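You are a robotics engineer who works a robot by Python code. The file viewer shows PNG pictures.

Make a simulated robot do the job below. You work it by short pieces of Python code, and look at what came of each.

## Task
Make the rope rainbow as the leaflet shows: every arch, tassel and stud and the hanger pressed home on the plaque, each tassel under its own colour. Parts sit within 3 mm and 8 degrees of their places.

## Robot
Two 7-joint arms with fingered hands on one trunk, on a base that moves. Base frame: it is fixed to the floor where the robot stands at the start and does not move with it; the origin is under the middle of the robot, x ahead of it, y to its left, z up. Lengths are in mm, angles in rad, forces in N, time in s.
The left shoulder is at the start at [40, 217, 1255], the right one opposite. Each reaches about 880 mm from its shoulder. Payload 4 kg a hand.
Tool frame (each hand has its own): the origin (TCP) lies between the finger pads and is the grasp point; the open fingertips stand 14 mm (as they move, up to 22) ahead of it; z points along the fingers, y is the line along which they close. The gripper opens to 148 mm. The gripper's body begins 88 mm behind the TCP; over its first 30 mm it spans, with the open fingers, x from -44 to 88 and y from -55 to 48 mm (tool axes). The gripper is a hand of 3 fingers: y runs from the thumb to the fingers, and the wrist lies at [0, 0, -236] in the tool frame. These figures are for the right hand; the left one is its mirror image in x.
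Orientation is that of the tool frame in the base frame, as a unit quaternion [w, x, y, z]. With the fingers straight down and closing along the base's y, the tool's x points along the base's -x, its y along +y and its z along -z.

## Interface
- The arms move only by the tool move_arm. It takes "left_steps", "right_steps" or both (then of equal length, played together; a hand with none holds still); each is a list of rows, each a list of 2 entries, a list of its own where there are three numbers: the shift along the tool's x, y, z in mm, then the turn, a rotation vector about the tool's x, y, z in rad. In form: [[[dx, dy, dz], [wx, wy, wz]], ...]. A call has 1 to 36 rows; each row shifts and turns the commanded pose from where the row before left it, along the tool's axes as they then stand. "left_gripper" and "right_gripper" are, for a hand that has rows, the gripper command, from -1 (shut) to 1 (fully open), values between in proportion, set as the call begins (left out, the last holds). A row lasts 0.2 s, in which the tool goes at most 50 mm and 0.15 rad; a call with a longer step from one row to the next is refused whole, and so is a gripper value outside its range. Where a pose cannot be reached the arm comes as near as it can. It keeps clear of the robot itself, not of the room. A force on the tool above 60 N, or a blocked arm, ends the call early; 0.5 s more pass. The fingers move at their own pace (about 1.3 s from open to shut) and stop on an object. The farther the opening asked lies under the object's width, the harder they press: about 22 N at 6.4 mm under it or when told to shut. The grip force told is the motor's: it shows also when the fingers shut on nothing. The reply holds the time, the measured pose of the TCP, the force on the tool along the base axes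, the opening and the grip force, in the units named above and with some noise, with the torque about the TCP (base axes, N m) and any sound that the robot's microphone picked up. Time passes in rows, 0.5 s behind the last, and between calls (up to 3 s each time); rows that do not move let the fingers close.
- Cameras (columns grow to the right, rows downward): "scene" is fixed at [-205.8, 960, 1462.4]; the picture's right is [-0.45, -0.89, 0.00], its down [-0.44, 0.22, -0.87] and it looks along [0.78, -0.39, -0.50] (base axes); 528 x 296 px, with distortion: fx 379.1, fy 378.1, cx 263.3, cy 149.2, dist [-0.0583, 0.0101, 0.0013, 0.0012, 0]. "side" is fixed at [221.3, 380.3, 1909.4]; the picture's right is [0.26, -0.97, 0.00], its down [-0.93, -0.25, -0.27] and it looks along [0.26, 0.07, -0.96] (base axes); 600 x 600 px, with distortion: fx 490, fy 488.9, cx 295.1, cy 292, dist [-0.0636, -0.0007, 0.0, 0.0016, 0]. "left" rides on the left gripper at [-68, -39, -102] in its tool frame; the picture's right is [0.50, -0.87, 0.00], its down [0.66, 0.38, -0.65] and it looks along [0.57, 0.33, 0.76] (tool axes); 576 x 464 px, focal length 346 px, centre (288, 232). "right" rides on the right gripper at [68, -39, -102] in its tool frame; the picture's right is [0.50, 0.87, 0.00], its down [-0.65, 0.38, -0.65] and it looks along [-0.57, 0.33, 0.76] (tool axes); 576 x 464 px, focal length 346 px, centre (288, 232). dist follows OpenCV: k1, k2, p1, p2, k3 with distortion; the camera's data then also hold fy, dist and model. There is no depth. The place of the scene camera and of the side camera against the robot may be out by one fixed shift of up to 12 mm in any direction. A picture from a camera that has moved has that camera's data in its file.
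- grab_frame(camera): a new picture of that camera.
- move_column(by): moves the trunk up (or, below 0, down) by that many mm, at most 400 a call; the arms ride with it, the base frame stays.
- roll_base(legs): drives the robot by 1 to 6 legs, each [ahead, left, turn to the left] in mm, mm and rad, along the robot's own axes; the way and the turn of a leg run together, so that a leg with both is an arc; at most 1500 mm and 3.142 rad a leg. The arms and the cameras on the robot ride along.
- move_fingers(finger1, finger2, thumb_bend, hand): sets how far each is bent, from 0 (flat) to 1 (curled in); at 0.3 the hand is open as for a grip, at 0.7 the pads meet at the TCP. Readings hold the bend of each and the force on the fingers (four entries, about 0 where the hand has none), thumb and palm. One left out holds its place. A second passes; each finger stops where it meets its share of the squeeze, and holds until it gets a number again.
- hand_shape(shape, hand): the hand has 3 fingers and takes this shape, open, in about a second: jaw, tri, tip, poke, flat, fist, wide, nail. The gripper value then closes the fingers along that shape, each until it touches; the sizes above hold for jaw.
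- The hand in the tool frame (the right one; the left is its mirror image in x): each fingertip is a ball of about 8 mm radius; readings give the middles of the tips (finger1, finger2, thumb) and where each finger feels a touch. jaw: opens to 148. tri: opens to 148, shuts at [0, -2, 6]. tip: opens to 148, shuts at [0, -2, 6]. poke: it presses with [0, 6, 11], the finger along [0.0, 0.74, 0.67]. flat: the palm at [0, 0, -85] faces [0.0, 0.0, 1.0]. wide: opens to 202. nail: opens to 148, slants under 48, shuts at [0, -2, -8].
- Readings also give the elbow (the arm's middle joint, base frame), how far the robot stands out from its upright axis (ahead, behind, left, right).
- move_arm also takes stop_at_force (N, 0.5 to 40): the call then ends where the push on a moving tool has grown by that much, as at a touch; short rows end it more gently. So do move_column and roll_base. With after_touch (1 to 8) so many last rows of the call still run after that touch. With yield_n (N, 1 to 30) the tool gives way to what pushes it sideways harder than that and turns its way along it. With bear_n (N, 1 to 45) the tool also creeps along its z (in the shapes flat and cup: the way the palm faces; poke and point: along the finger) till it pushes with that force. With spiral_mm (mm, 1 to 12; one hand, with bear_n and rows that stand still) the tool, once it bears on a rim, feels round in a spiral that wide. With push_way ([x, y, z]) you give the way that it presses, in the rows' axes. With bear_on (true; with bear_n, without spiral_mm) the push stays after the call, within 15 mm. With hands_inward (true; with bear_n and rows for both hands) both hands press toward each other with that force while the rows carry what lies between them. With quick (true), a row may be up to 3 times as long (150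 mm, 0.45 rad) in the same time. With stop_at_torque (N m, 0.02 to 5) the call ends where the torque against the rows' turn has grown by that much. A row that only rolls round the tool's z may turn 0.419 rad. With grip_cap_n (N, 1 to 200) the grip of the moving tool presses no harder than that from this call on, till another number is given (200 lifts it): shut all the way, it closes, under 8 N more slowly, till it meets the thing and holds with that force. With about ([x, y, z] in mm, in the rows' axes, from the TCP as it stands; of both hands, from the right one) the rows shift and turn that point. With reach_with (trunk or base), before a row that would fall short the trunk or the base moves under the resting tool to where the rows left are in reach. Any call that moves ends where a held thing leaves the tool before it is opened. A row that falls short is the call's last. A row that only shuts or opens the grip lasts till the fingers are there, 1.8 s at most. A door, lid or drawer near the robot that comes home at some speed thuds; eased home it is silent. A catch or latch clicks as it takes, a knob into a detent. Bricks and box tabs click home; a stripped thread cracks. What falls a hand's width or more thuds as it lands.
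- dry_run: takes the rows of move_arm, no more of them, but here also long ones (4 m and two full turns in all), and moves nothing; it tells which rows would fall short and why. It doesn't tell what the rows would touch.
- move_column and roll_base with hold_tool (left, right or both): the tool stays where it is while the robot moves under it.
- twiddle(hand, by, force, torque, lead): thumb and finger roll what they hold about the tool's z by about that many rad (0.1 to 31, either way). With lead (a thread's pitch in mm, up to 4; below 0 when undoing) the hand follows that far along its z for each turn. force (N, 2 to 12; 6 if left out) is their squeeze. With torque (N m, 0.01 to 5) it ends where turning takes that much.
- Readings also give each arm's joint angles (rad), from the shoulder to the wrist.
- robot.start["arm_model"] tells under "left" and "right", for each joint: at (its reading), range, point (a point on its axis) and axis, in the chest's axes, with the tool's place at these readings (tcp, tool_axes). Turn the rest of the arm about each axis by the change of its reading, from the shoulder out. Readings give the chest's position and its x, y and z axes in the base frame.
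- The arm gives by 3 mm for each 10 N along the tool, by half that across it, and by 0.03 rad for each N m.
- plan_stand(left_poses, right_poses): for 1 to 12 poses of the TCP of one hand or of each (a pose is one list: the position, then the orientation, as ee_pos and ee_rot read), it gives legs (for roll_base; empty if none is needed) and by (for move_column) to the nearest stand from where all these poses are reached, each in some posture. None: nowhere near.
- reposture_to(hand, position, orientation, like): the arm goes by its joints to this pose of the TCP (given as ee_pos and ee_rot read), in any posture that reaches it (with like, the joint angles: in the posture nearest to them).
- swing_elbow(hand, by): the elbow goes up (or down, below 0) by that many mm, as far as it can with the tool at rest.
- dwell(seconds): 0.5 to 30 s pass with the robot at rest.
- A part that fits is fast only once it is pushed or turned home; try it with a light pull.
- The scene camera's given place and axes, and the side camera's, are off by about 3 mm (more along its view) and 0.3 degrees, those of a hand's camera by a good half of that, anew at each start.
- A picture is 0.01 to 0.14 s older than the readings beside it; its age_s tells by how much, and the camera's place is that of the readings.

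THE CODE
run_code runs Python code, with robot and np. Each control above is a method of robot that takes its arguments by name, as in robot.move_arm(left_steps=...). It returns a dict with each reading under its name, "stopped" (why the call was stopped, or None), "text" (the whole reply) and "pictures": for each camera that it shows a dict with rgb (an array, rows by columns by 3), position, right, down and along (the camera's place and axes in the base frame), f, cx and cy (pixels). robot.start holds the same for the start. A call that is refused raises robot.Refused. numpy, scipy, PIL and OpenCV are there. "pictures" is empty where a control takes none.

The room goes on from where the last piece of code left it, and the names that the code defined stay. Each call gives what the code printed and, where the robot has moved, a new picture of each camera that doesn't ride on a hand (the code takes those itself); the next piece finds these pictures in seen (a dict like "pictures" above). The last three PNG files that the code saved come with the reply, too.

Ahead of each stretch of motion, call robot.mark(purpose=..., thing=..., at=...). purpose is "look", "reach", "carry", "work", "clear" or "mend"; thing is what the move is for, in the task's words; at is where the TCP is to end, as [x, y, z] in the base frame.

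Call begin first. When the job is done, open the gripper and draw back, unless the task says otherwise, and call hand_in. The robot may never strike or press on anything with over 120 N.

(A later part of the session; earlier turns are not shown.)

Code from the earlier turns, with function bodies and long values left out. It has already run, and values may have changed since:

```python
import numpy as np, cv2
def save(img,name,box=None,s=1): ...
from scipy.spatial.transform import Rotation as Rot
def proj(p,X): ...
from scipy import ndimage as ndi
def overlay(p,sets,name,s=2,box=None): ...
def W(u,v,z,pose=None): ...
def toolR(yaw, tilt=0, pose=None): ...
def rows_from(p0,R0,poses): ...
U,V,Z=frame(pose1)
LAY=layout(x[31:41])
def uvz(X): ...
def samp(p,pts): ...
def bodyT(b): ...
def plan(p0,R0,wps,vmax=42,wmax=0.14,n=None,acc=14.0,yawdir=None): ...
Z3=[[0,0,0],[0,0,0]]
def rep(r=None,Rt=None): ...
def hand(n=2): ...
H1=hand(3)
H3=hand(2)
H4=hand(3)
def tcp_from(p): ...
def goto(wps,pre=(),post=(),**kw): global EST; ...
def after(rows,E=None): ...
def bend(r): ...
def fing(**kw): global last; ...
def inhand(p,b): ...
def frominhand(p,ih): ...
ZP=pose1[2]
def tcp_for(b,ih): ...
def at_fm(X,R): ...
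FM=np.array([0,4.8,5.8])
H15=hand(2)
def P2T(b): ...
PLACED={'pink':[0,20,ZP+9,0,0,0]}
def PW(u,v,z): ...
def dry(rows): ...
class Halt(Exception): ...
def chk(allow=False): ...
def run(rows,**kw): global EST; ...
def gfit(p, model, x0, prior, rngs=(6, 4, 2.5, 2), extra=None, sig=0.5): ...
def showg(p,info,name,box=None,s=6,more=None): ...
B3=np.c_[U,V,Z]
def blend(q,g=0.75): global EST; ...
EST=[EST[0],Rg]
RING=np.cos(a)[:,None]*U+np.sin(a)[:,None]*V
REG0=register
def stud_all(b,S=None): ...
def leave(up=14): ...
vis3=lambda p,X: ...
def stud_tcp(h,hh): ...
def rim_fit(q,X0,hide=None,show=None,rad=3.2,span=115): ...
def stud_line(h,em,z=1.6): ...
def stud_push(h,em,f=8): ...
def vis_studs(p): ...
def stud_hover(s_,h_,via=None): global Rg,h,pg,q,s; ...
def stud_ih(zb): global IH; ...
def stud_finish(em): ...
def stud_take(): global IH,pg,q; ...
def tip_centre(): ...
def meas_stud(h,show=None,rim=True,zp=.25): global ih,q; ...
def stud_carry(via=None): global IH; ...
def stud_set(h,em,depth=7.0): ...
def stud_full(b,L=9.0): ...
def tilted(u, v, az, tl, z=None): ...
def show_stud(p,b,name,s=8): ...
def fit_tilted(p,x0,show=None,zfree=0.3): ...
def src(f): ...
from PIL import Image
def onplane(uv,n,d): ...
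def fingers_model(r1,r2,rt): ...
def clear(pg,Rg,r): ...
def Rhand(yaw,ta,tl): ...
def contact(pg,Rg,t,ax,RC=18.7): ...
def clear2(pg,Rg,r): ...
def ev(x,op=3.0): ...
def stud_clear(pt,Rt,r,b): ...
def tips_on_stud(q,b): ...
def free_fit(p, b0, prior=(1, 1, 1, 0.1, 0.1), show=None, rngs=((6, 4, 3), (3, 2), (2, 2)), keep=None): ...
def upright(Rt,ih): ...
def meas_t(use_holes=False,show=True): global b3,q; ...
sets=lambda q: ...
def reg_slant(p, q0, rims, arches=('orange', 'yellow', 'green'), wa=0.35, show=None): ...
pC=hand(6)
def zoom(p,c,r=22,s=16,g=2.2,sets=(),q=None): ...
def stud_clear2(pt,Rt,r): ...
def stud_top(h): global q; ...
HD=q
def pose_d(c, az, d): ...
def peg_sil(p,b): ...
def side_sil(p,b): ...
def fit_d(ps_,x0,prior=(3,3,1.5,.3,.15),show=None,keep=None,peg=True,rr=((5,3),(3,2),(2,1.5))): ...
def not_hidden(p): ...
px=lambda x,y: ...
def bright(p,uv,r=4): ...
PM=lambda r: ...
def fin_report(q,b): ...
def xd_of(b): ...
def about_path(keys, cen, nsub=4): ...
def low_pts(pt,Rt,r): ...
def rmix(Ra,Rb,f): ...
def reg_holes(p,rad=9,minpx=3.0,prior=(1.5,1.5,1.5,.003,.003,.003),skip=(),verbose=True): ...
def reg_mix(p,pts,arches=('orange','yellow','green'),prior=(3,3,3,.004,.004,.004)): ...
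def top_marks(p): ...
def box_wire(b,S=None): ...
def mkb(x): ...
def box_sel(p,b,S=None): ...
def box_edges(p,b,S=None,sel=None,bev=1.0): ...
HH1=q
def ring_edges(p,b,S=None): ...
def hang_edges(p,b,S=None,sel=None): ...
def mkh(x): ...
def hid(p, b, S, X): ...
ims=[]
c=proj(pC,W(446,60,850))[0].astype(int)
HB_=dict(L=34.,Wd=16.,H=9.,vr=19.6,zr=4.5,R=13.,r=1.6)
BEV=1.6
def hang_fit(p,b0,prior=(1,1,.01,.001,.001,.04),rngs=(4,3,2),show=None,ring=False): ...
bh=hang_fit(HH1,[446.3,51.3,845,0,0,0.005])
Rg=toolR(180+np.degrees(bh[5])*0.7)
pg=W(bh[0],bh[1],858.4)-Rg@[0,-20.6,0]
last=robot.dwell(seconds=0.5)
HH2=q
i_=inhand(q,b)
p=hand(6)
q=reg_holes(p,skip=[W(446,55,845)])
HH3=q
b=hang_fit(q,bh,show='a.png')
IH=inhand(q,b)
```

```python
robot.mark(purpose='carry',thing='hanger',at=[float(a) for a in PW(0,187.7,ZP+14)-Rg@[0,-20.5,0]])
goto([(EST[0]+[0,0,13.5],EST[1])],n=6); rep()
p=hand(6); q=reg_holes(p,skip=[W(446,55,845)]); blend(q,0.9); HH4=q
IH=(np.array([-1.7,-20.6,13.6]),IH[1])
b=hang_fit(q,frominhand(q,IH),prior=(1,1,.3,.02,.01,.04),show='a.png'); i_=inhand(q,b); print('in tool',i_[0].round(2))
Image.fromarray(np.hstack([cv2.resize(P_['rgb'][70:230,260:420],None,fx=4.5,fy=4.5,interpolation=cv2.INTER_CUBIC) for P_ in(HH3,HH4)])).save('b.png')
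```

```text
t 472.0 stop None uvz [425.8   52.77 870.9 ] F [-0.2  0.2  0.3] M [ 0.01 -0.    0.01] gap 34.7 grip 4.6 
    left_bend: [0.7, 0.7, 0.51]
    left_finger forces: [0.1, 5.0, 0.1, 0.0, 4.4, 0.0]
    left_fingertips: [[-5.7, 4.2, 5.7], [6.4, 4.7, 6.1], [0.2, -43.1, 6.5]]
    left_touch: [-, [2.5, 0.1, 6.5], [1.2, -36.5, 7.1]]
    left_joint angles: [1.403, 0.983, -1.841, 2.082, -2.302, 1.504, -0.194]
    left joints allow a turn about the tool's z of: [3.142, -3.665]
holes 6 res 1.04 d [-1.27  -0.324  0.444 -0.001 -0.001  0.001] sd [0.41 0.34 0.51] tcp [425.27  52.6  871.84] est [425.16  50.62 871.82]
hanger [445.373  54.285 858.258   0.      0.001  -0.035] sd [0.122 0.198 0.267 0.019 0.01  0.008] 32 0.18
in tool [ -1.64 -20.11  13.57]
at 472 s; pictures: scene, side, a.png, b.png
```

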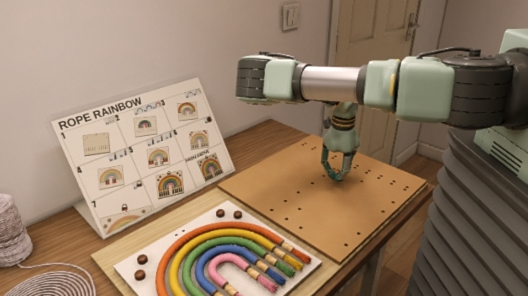

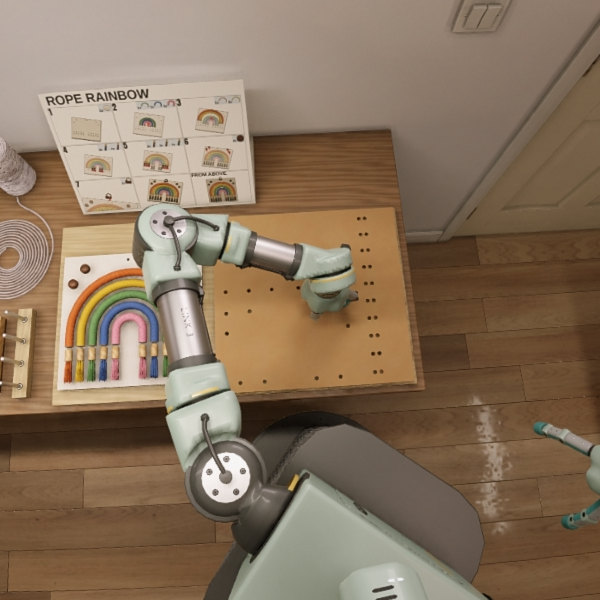

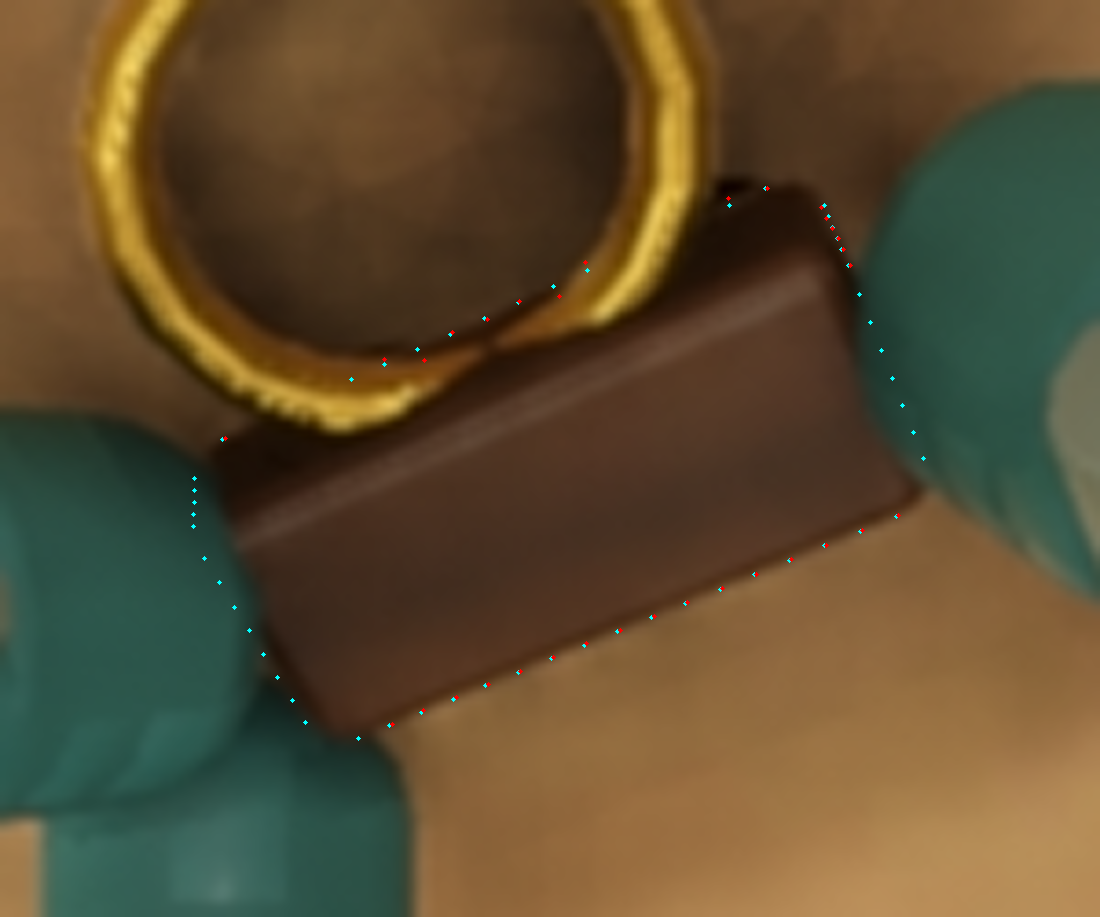

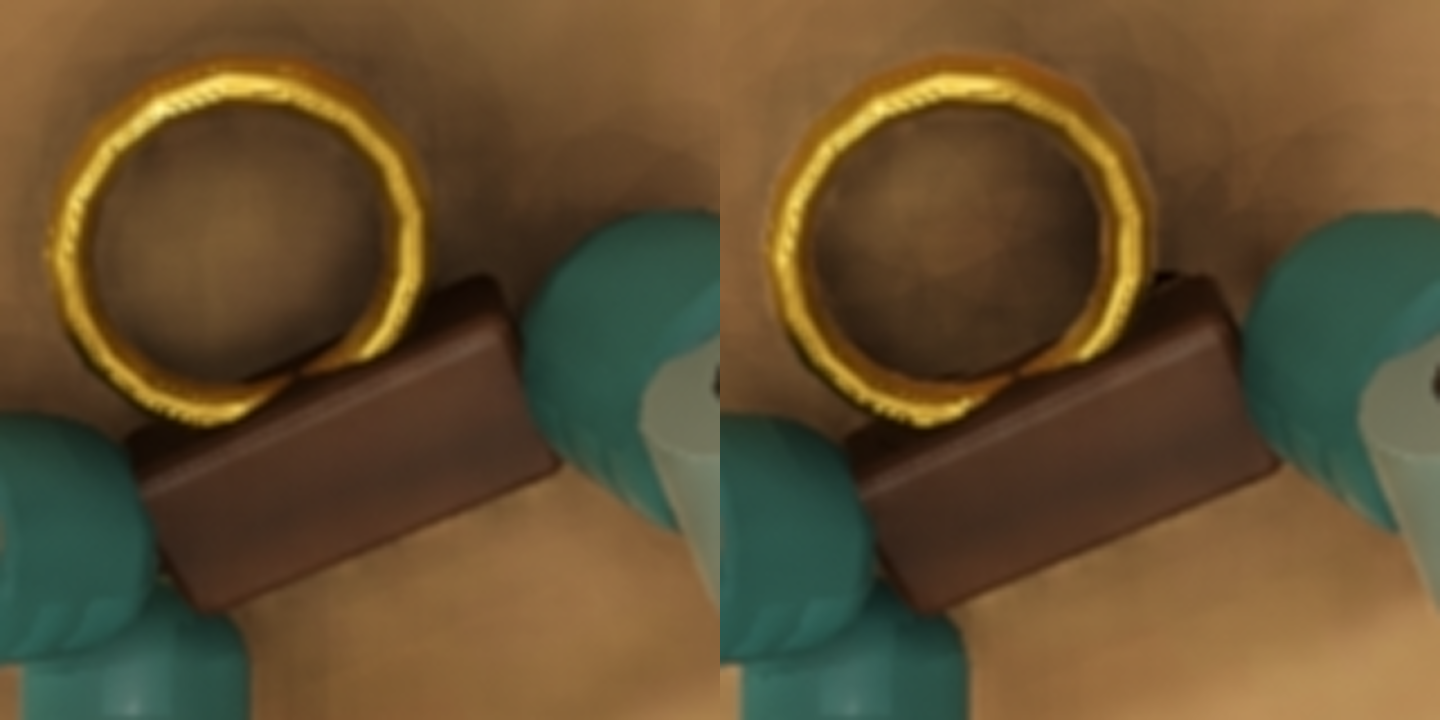

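```python
def hang_shift(pa,pb):
    out=[]
    for box in((268,78,358,165),(300,140,375,205)):
        A=pa['fl'][box[1]:box[3],box[0]:box[2]].astype(np.float32); B=pb['fl'][box[1]:box[3],box[0]:box[2]].astype(np.float32)
        f=lambda a:(lambda g:ndi.gaussian_filter(g,1.0)-ndi.gaussian_filter(g,4))((a[...,0]+a[...,1])/2-a[...,2]) 
        w=np.eye(2,3,dtype=np.float32); cc,w=cv2.findTransformECC(f(A),f(B),w,cv2.MOTION_TRANSLATION,(3,60,1e-5),None,1); out.append((w[:,2].round(2),round(cc,2)))
    return out
print(hang_shift(HH3,HH4))
# in-hand pose: the fit on the card, moved by the ring's shift
print(hang_shift(HH2,HH3))
HT=lambda hh:P2T(np.array([0,187.69,ZP+hh,0,0,0.]))
print(HT(0))
```

```text
[(array([-0.21, -0.06], dtype=float32), 0.99), (array([-0.24, -0.13], dtype=float32), 0.98)]
[(array([-0.43, -0.68], dtype=float32), 0.98), (array([-0.47, -0.37], dtype=float32), 0.97)]
[ -0.192 191.618 848.178   0.      0.     -0.   ]
at 472 s; pictures: none, as the robot has not moved
```

```python
yaw_ih=-0.033; Rb=Rot.from_rotvec(Z*yaw_ih).as_matrix()@B3
IH=(np.array([-1.7,-20.95,13.5]),tcp_from(HH4)[1].T@Rb)
ih_level=inhand(HH3,np.r_[446.3,52.3,845,0,0,-0.031])[1]; print(np.degrees(Rot.from_matrix(IH[1].T@ih_level).as_rotvec()).round(2)); IH=(IH[0],ih_level)
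pe,Re=tcp_for(HT(22),IH); p0,R0=EST; off=pe-W(*HT(22)[:3])
wp=[(p0+B3@[-12,8,14],R0),(W(300,150,0)*[1,1,0]+off*[1,1,0]+[0,0,890],rmix(R0,Re,.5)),(W(150,207,0)*[1,1,0]+off*[1,1,0]+[0,0,890],Re),(pe+B3@[35,8,4],Re),(pe,Re)]
rows=plan(p0,R0,wp,vmax=42); tx=dry(rows+rows_from(pe,Re,[(pe-[0,0,22],Re)])); print(len(rows),tx)
print([uvz(after(rows[:k+1])[0]).round(0) for k in range(len(rows))])
if tx.startswith('every'):
    run(rows); chk(); rep(Rt=Re)
    p=hand(6); q=REG0(p,arches=tuple(PLACED),use_holes=False); HH5=q; print(hang_shift(HH4,HH5))
    b=frominhand(q,IH); print((b-HT(0)).round(3))
    overlay(q,[(box_wire(b),(0,255,255)),(ring_edges(q,b)[0],(0,255,255))]+[(PW(*LAY[k],ZP)+3.2*RING,(255,0,0)) for k in('HL','HR')],'a.png',s=6,box=(250,60,420,220))
    overlay(q,sets(q),'c.png',s=2)
```

```text
[0.08 0.01 0.05]
13 every row is in reach
[array([415.,  59., 885.]), array([390.,  77., 888.]), array([354., 103., 889.]), array([315., 129., 890.]), array([275., 149., 890.]), array([234., 166., 890.]), array([193., 182., 890.]), array([151., 197., 890.]), array([111., 209., 890.]), array([ 66., 207., 889.]), array([ 22., 198., 888.]), array([ -7., 193., 886.]), array([-21., 189., 884.])]
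t 475.9 stop None uvz [-19.49 191.12 883.5 ] F [ 1.2  0.  -0.2] M [-0.01 -0.03 -0.01] gap 34.5 grip 4.6 rot [ 0.004  0.006 -0.001]
    left_bend: [0.7, 0.7, 0.51]
    left_finger forces: [0.0, 0.1, 0.0, 0.0, 4.3, 0.1]
    left_fingertips: [[-5.7, 4.2, 5.7], [6.4, 4.7, 6.1], [0.5, -42.4, 6.1]]
    left_touch: [-, -, [-0.6, -37.4, 5.9]]
    left_joint angles: [1.347, 1.712, -1.829, 1.333, -1.792, 1.312, -1.665]
    left joints allow a turn about the tool's z of: [1.222, -4.712]
reg n [49, 66, 45, 26, 70] 0 med 0.37 d [-1.48 -0.34  0.99] [-0.001  0.    -0.001] sd [0.2  0.4  0.29] tcp [-20.57 190.76 884.39] est [-21.07 189.22 883.69]
[(array([-0.1 , -1.08], dtype=float32), 0.91), (array([-0.04, -1.24], dtype=float32), 0.82)]
[ 0.4    1.612 22.571  0.004  0.007  0.001]
at 476 s; pictures: scene, side, a.png, c.png
```

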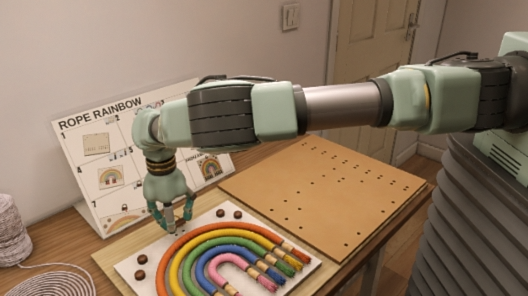

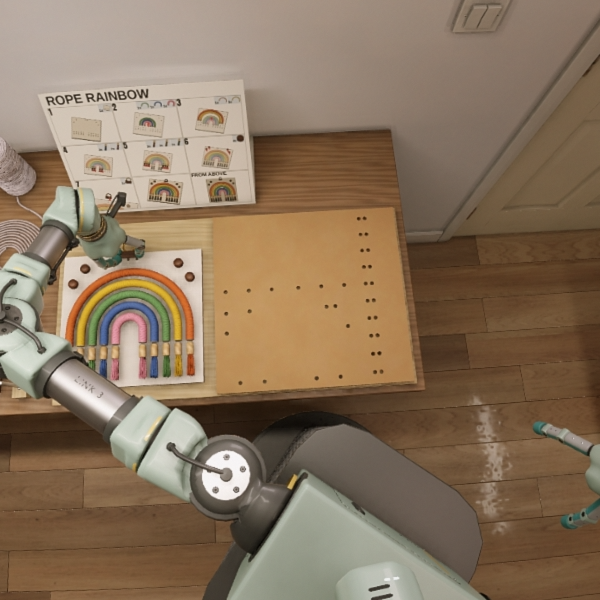

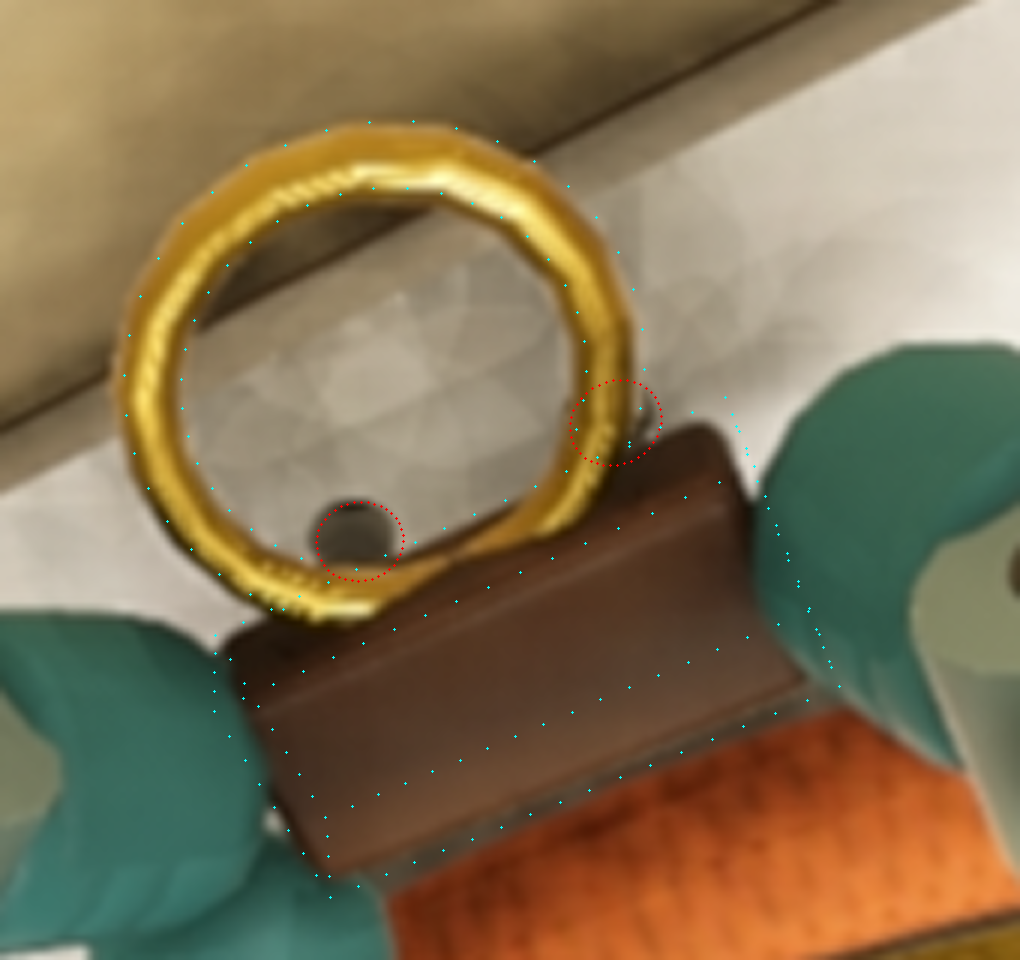

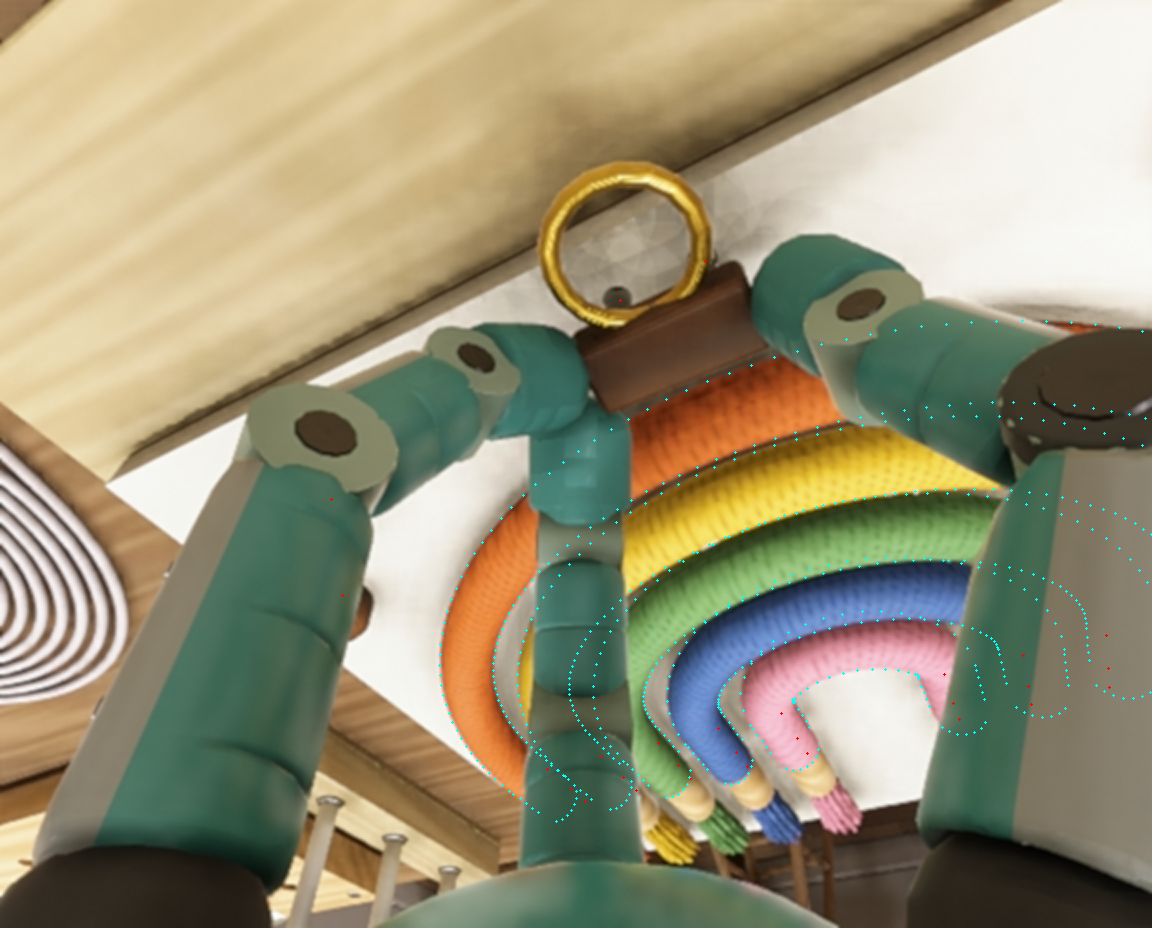

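```python
IH=(np.array([-1.7,-20.95,14.1]),IH[1]); b0=frominhand(q,IH)
sel=[s_ for s_ in box_sel(q,b0) if s_[0]!=2]; X=box_edges(q,b0,sel=sel,bev=BEV)[0]; keep=~hid(q,b0,HB_,X)
def model(d):
    S=dict(HB_); S['vr']+=d[3]; S['R']+=d[4]; S['r']+=d[5]; b=b0+np.r_[d[0],d[1],0,0,0,d[2]]
    A=tuple(a[keep] for a in box_edges(q,b,sel=sel,bev=BEV)); B=ring_edges(q,b,S); return (q,)+tuple(np.concatenate([A[i],B[i]]) for i in range(3))
d,sd,info=gfit(q,model,np.zeros(6),[1,1,.03,.7,.4,.2],rngs=(2.5,2,1.5)); print(d.round(3),sd.round(3),info['n'],info['med']); showg(q,info,'a.png')
bN=b0+np.r_[d[0],d[1],0,0,0,d[2]]; ihN=inhand(q,bN); print('ih',ihN[0].round(2))
xo=rim_fit(q,PW(*LAY['HL'],ZP),show='b.png',span=85)
t_,R_=bodyT(bN)
for k,sg in(('HL',-1),('HR',1)): print(k,((t_+R_@[10*sg,0,-9.7]-PW(*LAY[k],ZP))@B3-np.r_[xo,0]).round(2))
```

```text
[ 0.027 -0.205  0.014  0.225 -0.024 -0.174] [0.095 0.062 0.005 0.087 0.041 0.031] 86 0.91
ih [ -1.49 -20.97  14.1 ]
rim [-0.45  0.42] [0.07 0.07] 25 0.12
HL [ 0.8   0.87 12.34]
HR [ 0.8   1.18 12.2 ]
at 476 s; pictures: a.png, b.png
```

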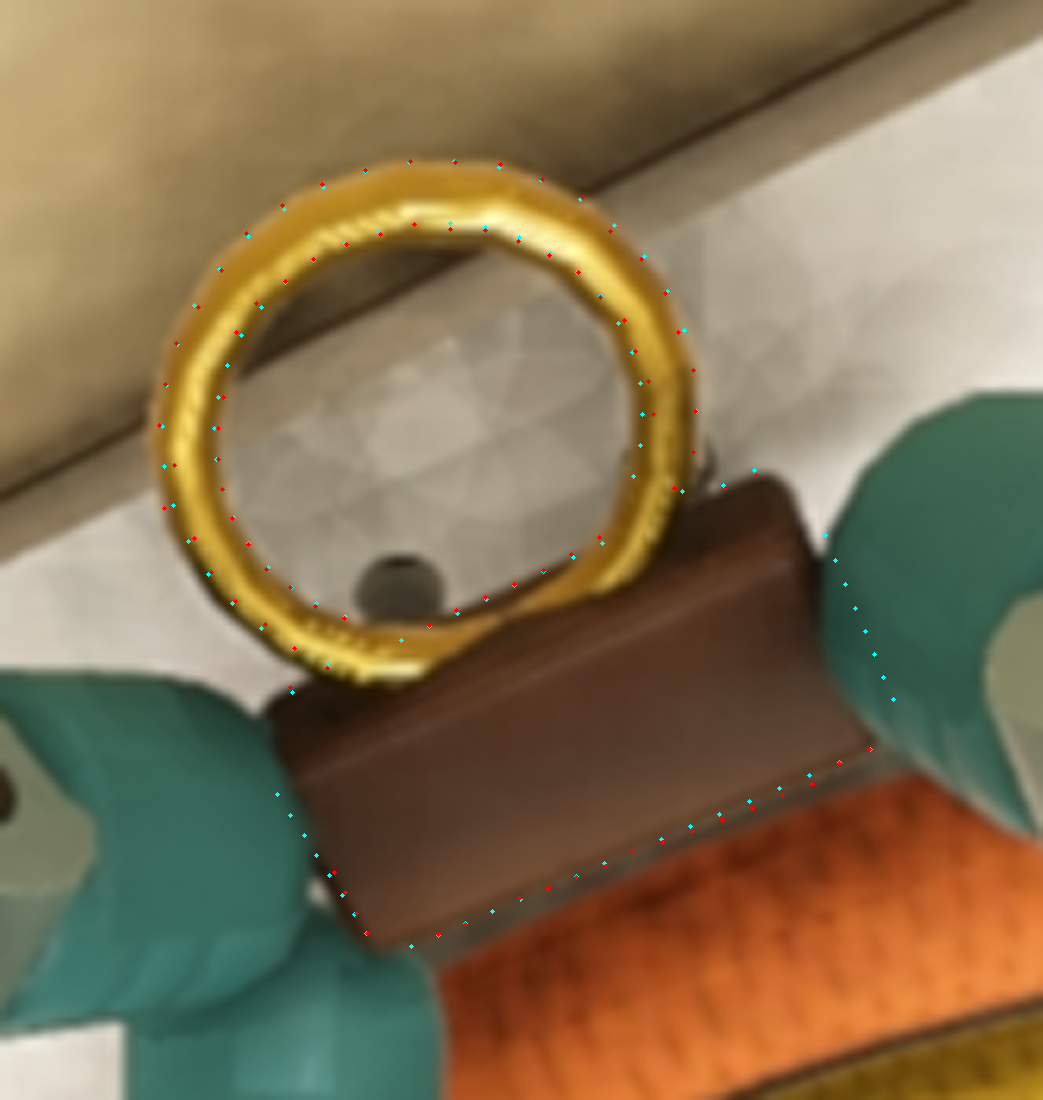

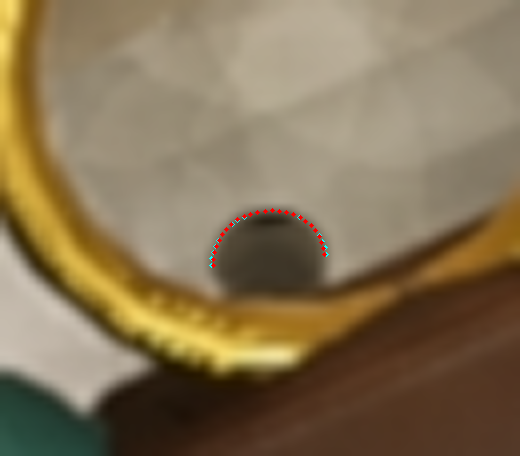

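```python
HO=np.array([-0.4,0.4]); blend(q,1.0); p0,R0=EST; REFH=HH5; dzc=[0.0]
def meas_h():
    global q
    p=hand(4); q=REG0(p,arches=tuple(PLACED),use_holes=False); blend(q,1.0); sh=hang_shift(REFH,q); dz=-np.mean([a[0][1] for a in sh])*0.35/0.65
    b=frominhand(q,(IH[0]+[0,0,dz],IH[1])); t_,R_=bodyT(b)
    e=np.array([(t_+R_@[10*sg,0,-9.7]-PW(*LAY[k],ZP))@B3-np.r_[HO,0] for k,sg in(('HL',-1),('HR',1))]); print('shift',sh,'dz',round(dz,2),'err',e.round(2).tolist(),last['left_finger forces'])
    return e.mean(0)
goto([(p0+B3@[-0.7,-1.15,-10.2],R0)],n=3); chk()
em=meas_h()
if np.hypot(*em[:2])>1.5:
    p0,R0=EST; goto([(p0+B3@[-em[0]*.85,-em[1]*.85,1.6-em[2]],R0)],n=2); chk(); em=meas_h()
p0,R0=EST; c=np.array([-em[0],-em[1],0])*0.8
goto([(p0+B3@(c+[0,0,-0.4]),R0),(p0+B3@(c+[0,0,-em[2]-8.0]),R0)],n=5,stop_at_force=3); rep()
em=meas_h()
overlay(q,[(box_wire(HT(0)),(255,0,0))],'a.png',s=6,box=(250,60,420,220))
```

```text
reg n [45, 60, 45, 25, 70] 0 med 0.36 d [-0.05 -0.19  1.33] [0.    0.    0.001] sd [0.19 0.4  0.27] tcp [-21.14 188.92 875.16] est [-21.27 189.61 874.19]
shift [(array([-0.03,  0.02], dtype=float32), 0.99), (array([0.02, 0.01], dtype=float32), 0.91)] dz -0.01 err [[0.17, -0.62, 3.12], [0.17, -0.61, 2.98]] [0.0, 0.0, 0.0, 0.0, 4.2, 0.1]
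t 478.4 stop None uvz [-19.96 188.21 862.5 ] F [-0.8  0.6  1. ] M [ 0.01 -0.    0.04] gap 34.5 grip 4.8 
    left_bend: [0.7, 0.7, 0.51]
    left_finger forces: [0.0, 0.0, 0.0, 0.0, 4.5, 0.1]
    left_fingertips: [[-5.7, 4.2, 5.7], [6.4, 4.7, 6.1], [0.5, -42.4, 6.1]]
    left_touch: [-, -, [-0.3, -37.2, 6.1]]
    left_joint angles: [1.325, 1.689, -1.887, 1.314, -1.726, 1.22, -1.646]
    left joints allow a turn about the tool's z of: [1.222, -4.538]
reg n [32, 53, 40, 28, 70] 0 med 0.37 d [-1.09 -0.29  0.4 ] [-0.     0.001  0.   ] sd [0.19 0.39 0.26] tcp [-21.14 188.26 863.73] est [-21.27 189.42 864.11]
shift [(array([-0.23,  0.29], dtype=float32), 0.97), (array([-0.14,  0.15], dtype=float32), 0.94)] dz -0.12 err [[0.19, -1.27, -8.19], [0.19, -1.27, -8.3]] [0.0, 0.0, 0.0, 0.0, 4.5, 0.1]
at 478 s; pictures: scene, side, a.png
```

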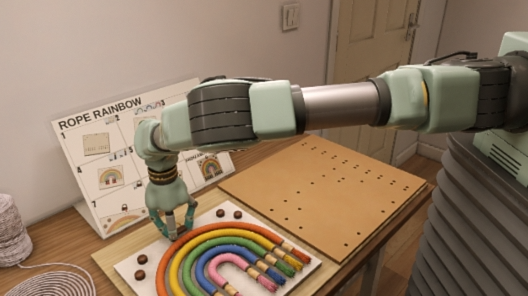

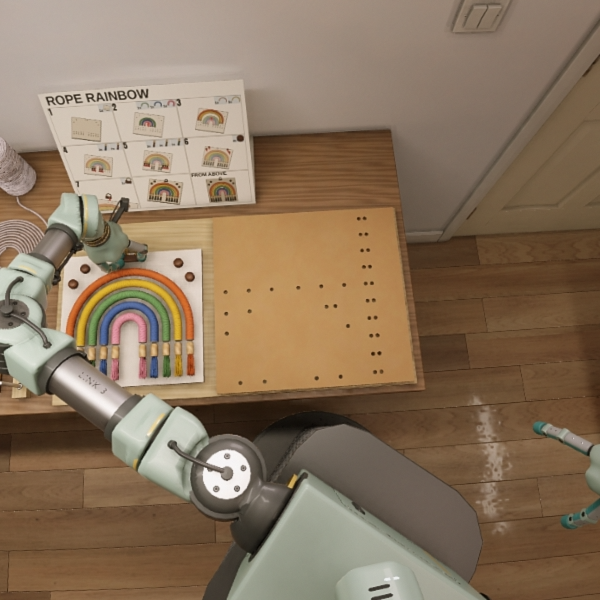

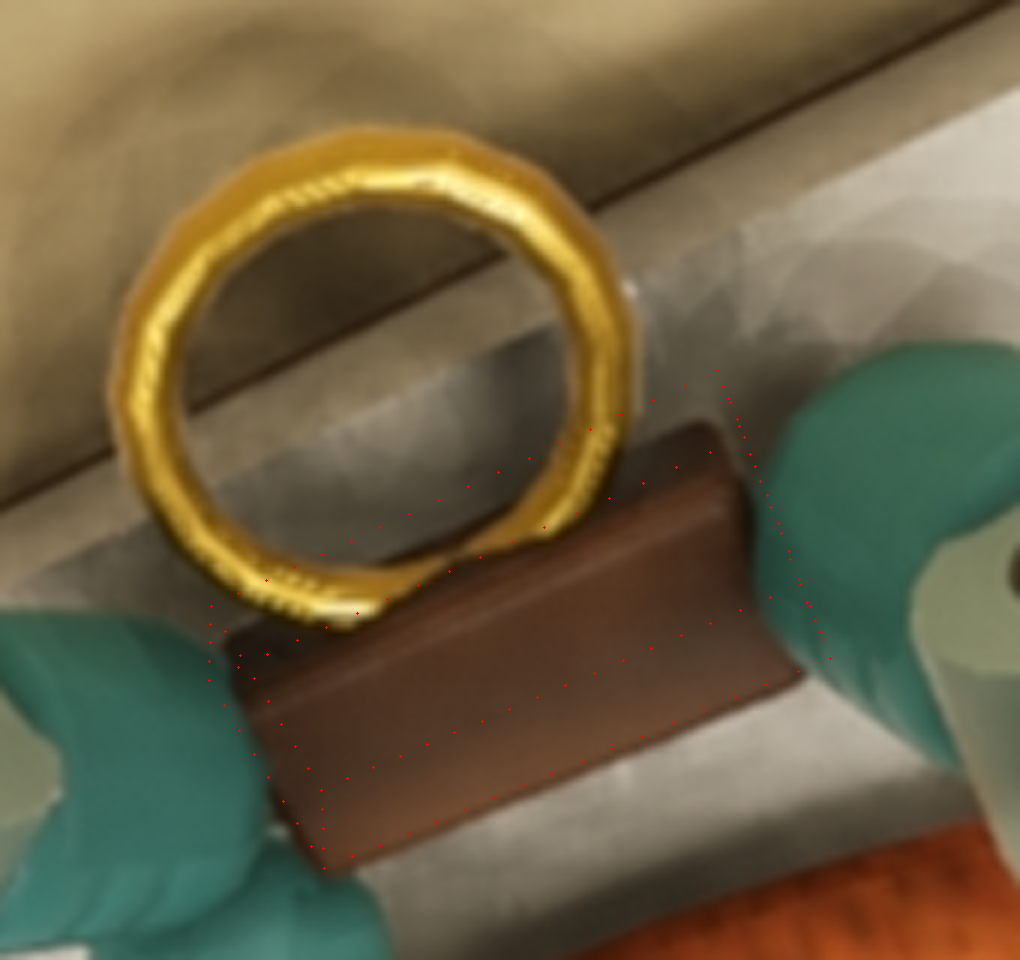

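```python
robot.mark(purpose='work',thing='hanger',at=[float(a) for a in at_fm(PW(0,187.7,ZP+9+8),EST[1])[0]])
fing(finger1=0.696,finger2=0.696,thumb_bend=bend(46.5)); rep()
if max(last['left_finger forces'])>1.0: raise Halt('still touching')
Cb=PW(0,187.69,ZP+9+8)+B3@np.r_[HO,0]*0.5
for k in range(2):
    p0,R0=EST; pt=at_fm(Cb+[0,0,6],R0)[0]
    goto([(np.r_[p0[:2],max(p0[2]+0.5,pt[2]-2)],R0),(np.r_[0.6*p0[:2]+0.4*pt[:2],pt[2]+1],R0),(pt,R0)],n=5)
    if not(last['stopped'] and 'left the tool' in last['stopped']): break
chk(); p=hand(4); q=REG0(p,arches=tuple(PLACED),use_holes=False); blend(q,0.9); print('fm',uvz(EST[0]+EST[1]@FM),uvz(Cb))
b=hang_fit(q,HT(0),prior=(1,1,.3,.01,.01,.03),show='a.png',ring=True); print((b-HT(0)).round(3))
```

```text
t 479.2 stop None uvz [-20.28 187.9  862.4 ] F [-0.6  1.4 -0.8] M [-0.01 -0.01  0.03] gap 37.1 grip 0.1 
    left_mean force: [-0.11, -0.34, 0.18]
    left_bend: [0.69, 0.69, 0.49]
    left_finger forces: [0.1, 0.1, 0.0, 0.1, 0.1, 0.0]
    left_fingertips: [[-7.7, 5.2, 5.8], [7.9, 5.1, 5.8], [0.2, -46.6, 5.9]]
    left_joint angles: [1.325, 1.689, -1.887, 1.314, -1.726, 1.22, -1.646]
reg n [56, 68, 22, 53, 98] 0 med 0.4 d [-0.72  0.19 -0.35] [-0.    -0.001  0.   ] sd [0.14 0.41 0.24] tcp [  4.83 191.05 876.02] est [  4.44 191.98 876.95]
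fm [ -0.008 190.94  870.314] [ -0.392 191.818 865.178]
hanger [ -0.69  191.809 848.119   0.005   0.002  -0.02 ] sd [0.093 0.158 0.23  0.008 0.009 0.005] 80 1.28
[-0.499  0.191 -0.058  0.005  0.002 -0.02 ]
at 481 s; pictures: scene, side, a.png
```

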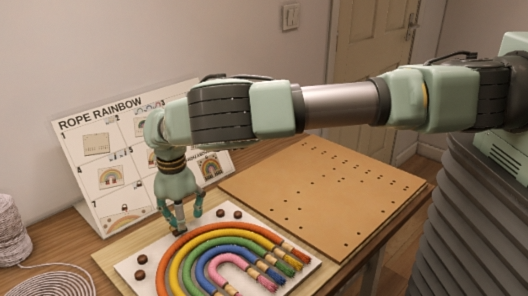

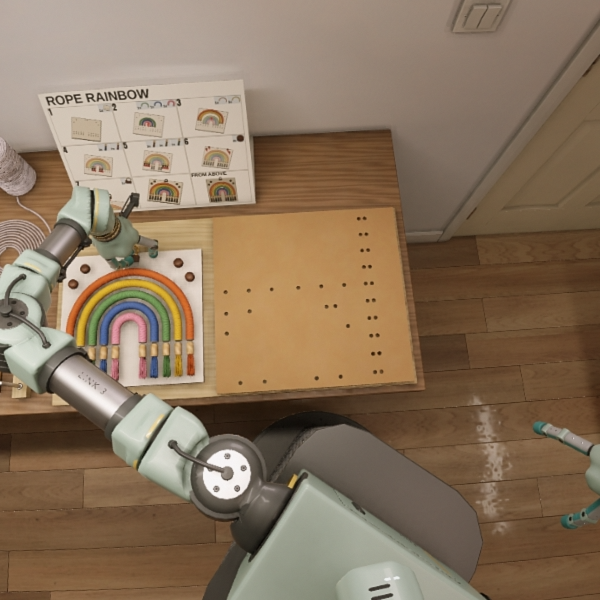

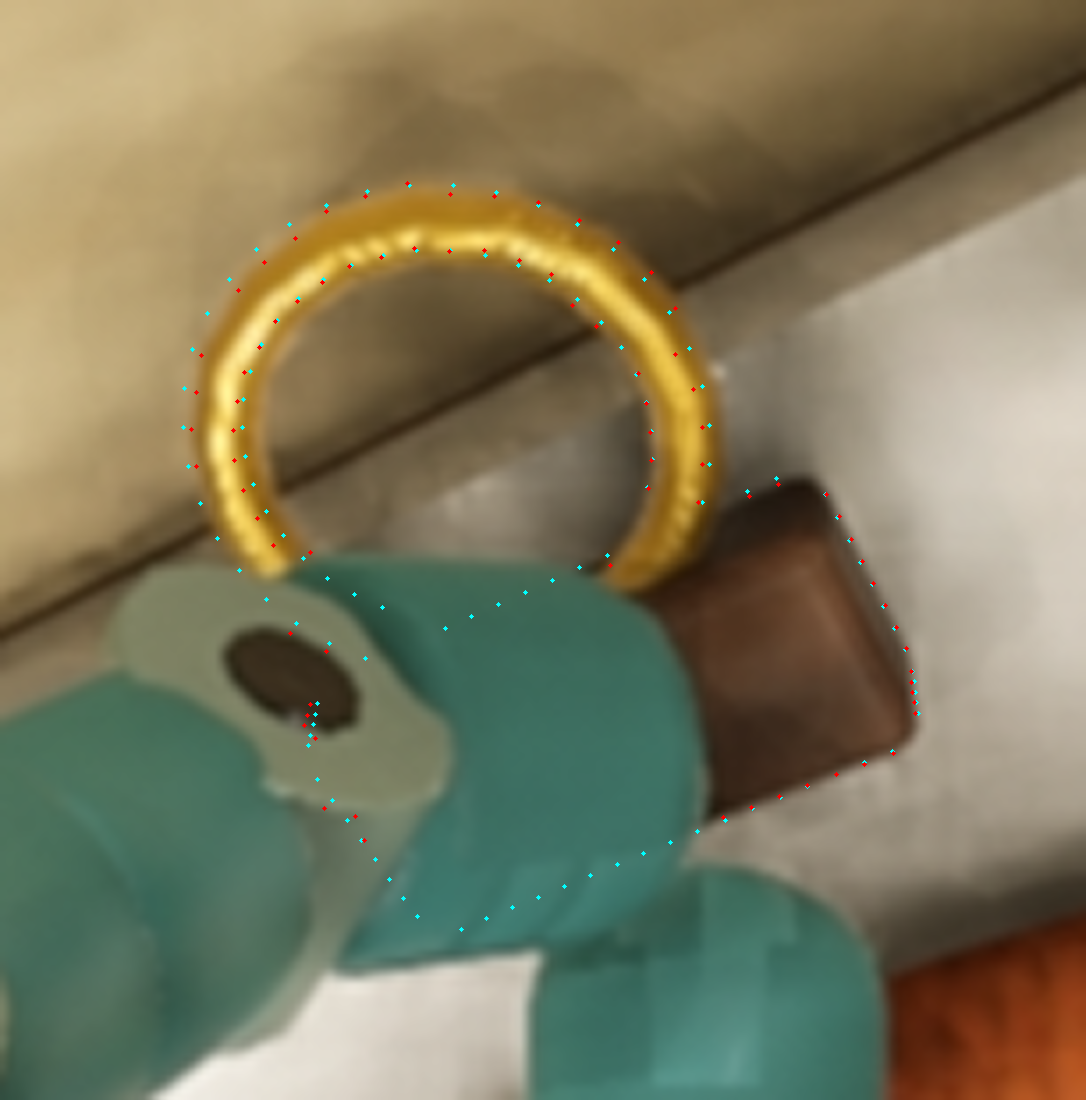

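```python
R0=EST[1]; goto([at_fm(Cb+[0,0,2.5],R0),at_fm(Cb+[0,0,-7],R0)],n=5,stop_at_force=8); rep()
p=hand(4); q=REG0(p,arches=tuple(PLACED),use_holes=False); blend(q,0.9); print('fm',uvz(EST[0]+EST[1]@FM))
```

```text
t 482.1 stop stopped in row 5 (left hand): the force on the tool changed by as much as was asked; the commanded pose now lies on the row's line, as far along as the tool got uvz [  4.44 193.7  871.8 ] F [-0.1 -1.6  4.5] M [-0.03  0.02  0.  ] gap 36.4 grip 2.3 
    left_bend: [0.7, 0.69, 0.49]
    left_finger forces: [1.7, 2.9, 0.0, 0.0, 0.1, 0.0]
    left_fingertips: [[-7.8, 3.7, 6.1], [7.9, 3.7, 5.9], [-0.5, -46.0, 6.4]]
    left_touch: [[-6.1, 4.2, 15.2], [6.0, 4.9, 15.3], -]
    left_joint angles: [1.312, 1.674, -1.827, 1.361, -1.778, 1.272, -1.587]
    left joints allow a turn about the tool's z of: [1.396, -4.538]
    heard: snap
    stopped in row 5 (left hand): the force on the tool changed by as much as was asked; the commanded pose now lies on the row's line, as far along as the tool got
reg n [57, 65, 18, 54, 91] 0 med 0.4 d [-0.05  0.23  1.16] [-0.001  0.     0.001] sd [0.14 0.42 0.24] tcp [  3.58 192.05 872.02] est [  4.44 193.7  871.8 ]
fm [ -1.144 192.007 866.202]
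at 482 s; pictures: scene, side
```

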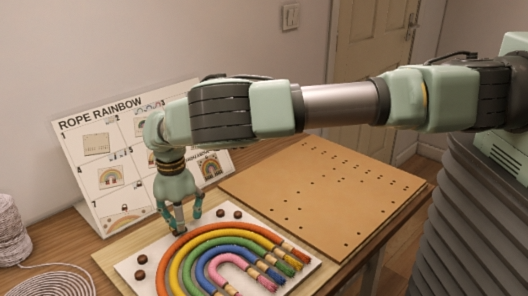

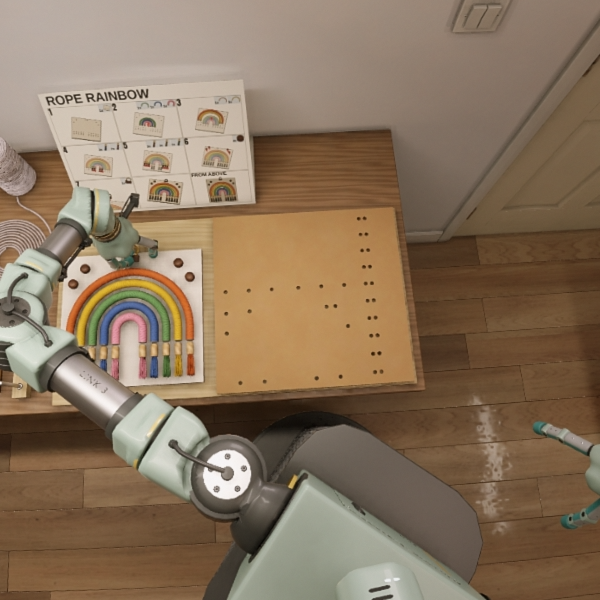

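```python
Rf=toolR(210); pf=W(10,175,1085)
robot.mark(purpose='clear',thing='hanger',at=[float(a) for a in pf])
leave(28)
rows=plan(EST[0],EST[1],[(EST[0]+[0,0,50],rmix(EST[1],Rf,.15)),(pf,Rf)],vmax=40); tx=dry(rows); print(len(rows),tx)
if tx.startswith('every'):
    run(rows,left_gripper=1,grip_cap_n=200); rep(Rt=Rf)
    last=robot.dwell(seconds=0.5); print(last['left_fingertips'])
    p=hand(8); FIN=p; save(p['rgb'],'a.png',s=2.4)
```

```text
6 every row is in reach
t 485.6 stop None uvz [   6.89  172.46 1086.3 ] F [-0.7  0.5  0.4] M [ 0.03 -0.03  0.02] gap 147.3 grip 0.1 rot [0.008 0.003 0.002]
    left_bend: [0.3, 0.3, 0.3]
    left_finger forces: [0.1, 0.0, 0.0, 0.0, 0.0, 0.0]
    left_fingertips: [[-71.2, 41.2, 5.4], [71.8, 41.1, 5.7], [0.3, -82.2, 6.0]]
    left_joint angles: [1.306, 1.831, -1.141, 1.538, -2.264, 2.159, -1.415]
    left joints allow a turn about the tool's z of: [1.745, -4.712]
[[-71.2, 41.2, 5.4], [71.8, 41.1, 5.7], [0.3, -82.2, 6.0]]
at 486 s; pictures: scene, side, a.png
```

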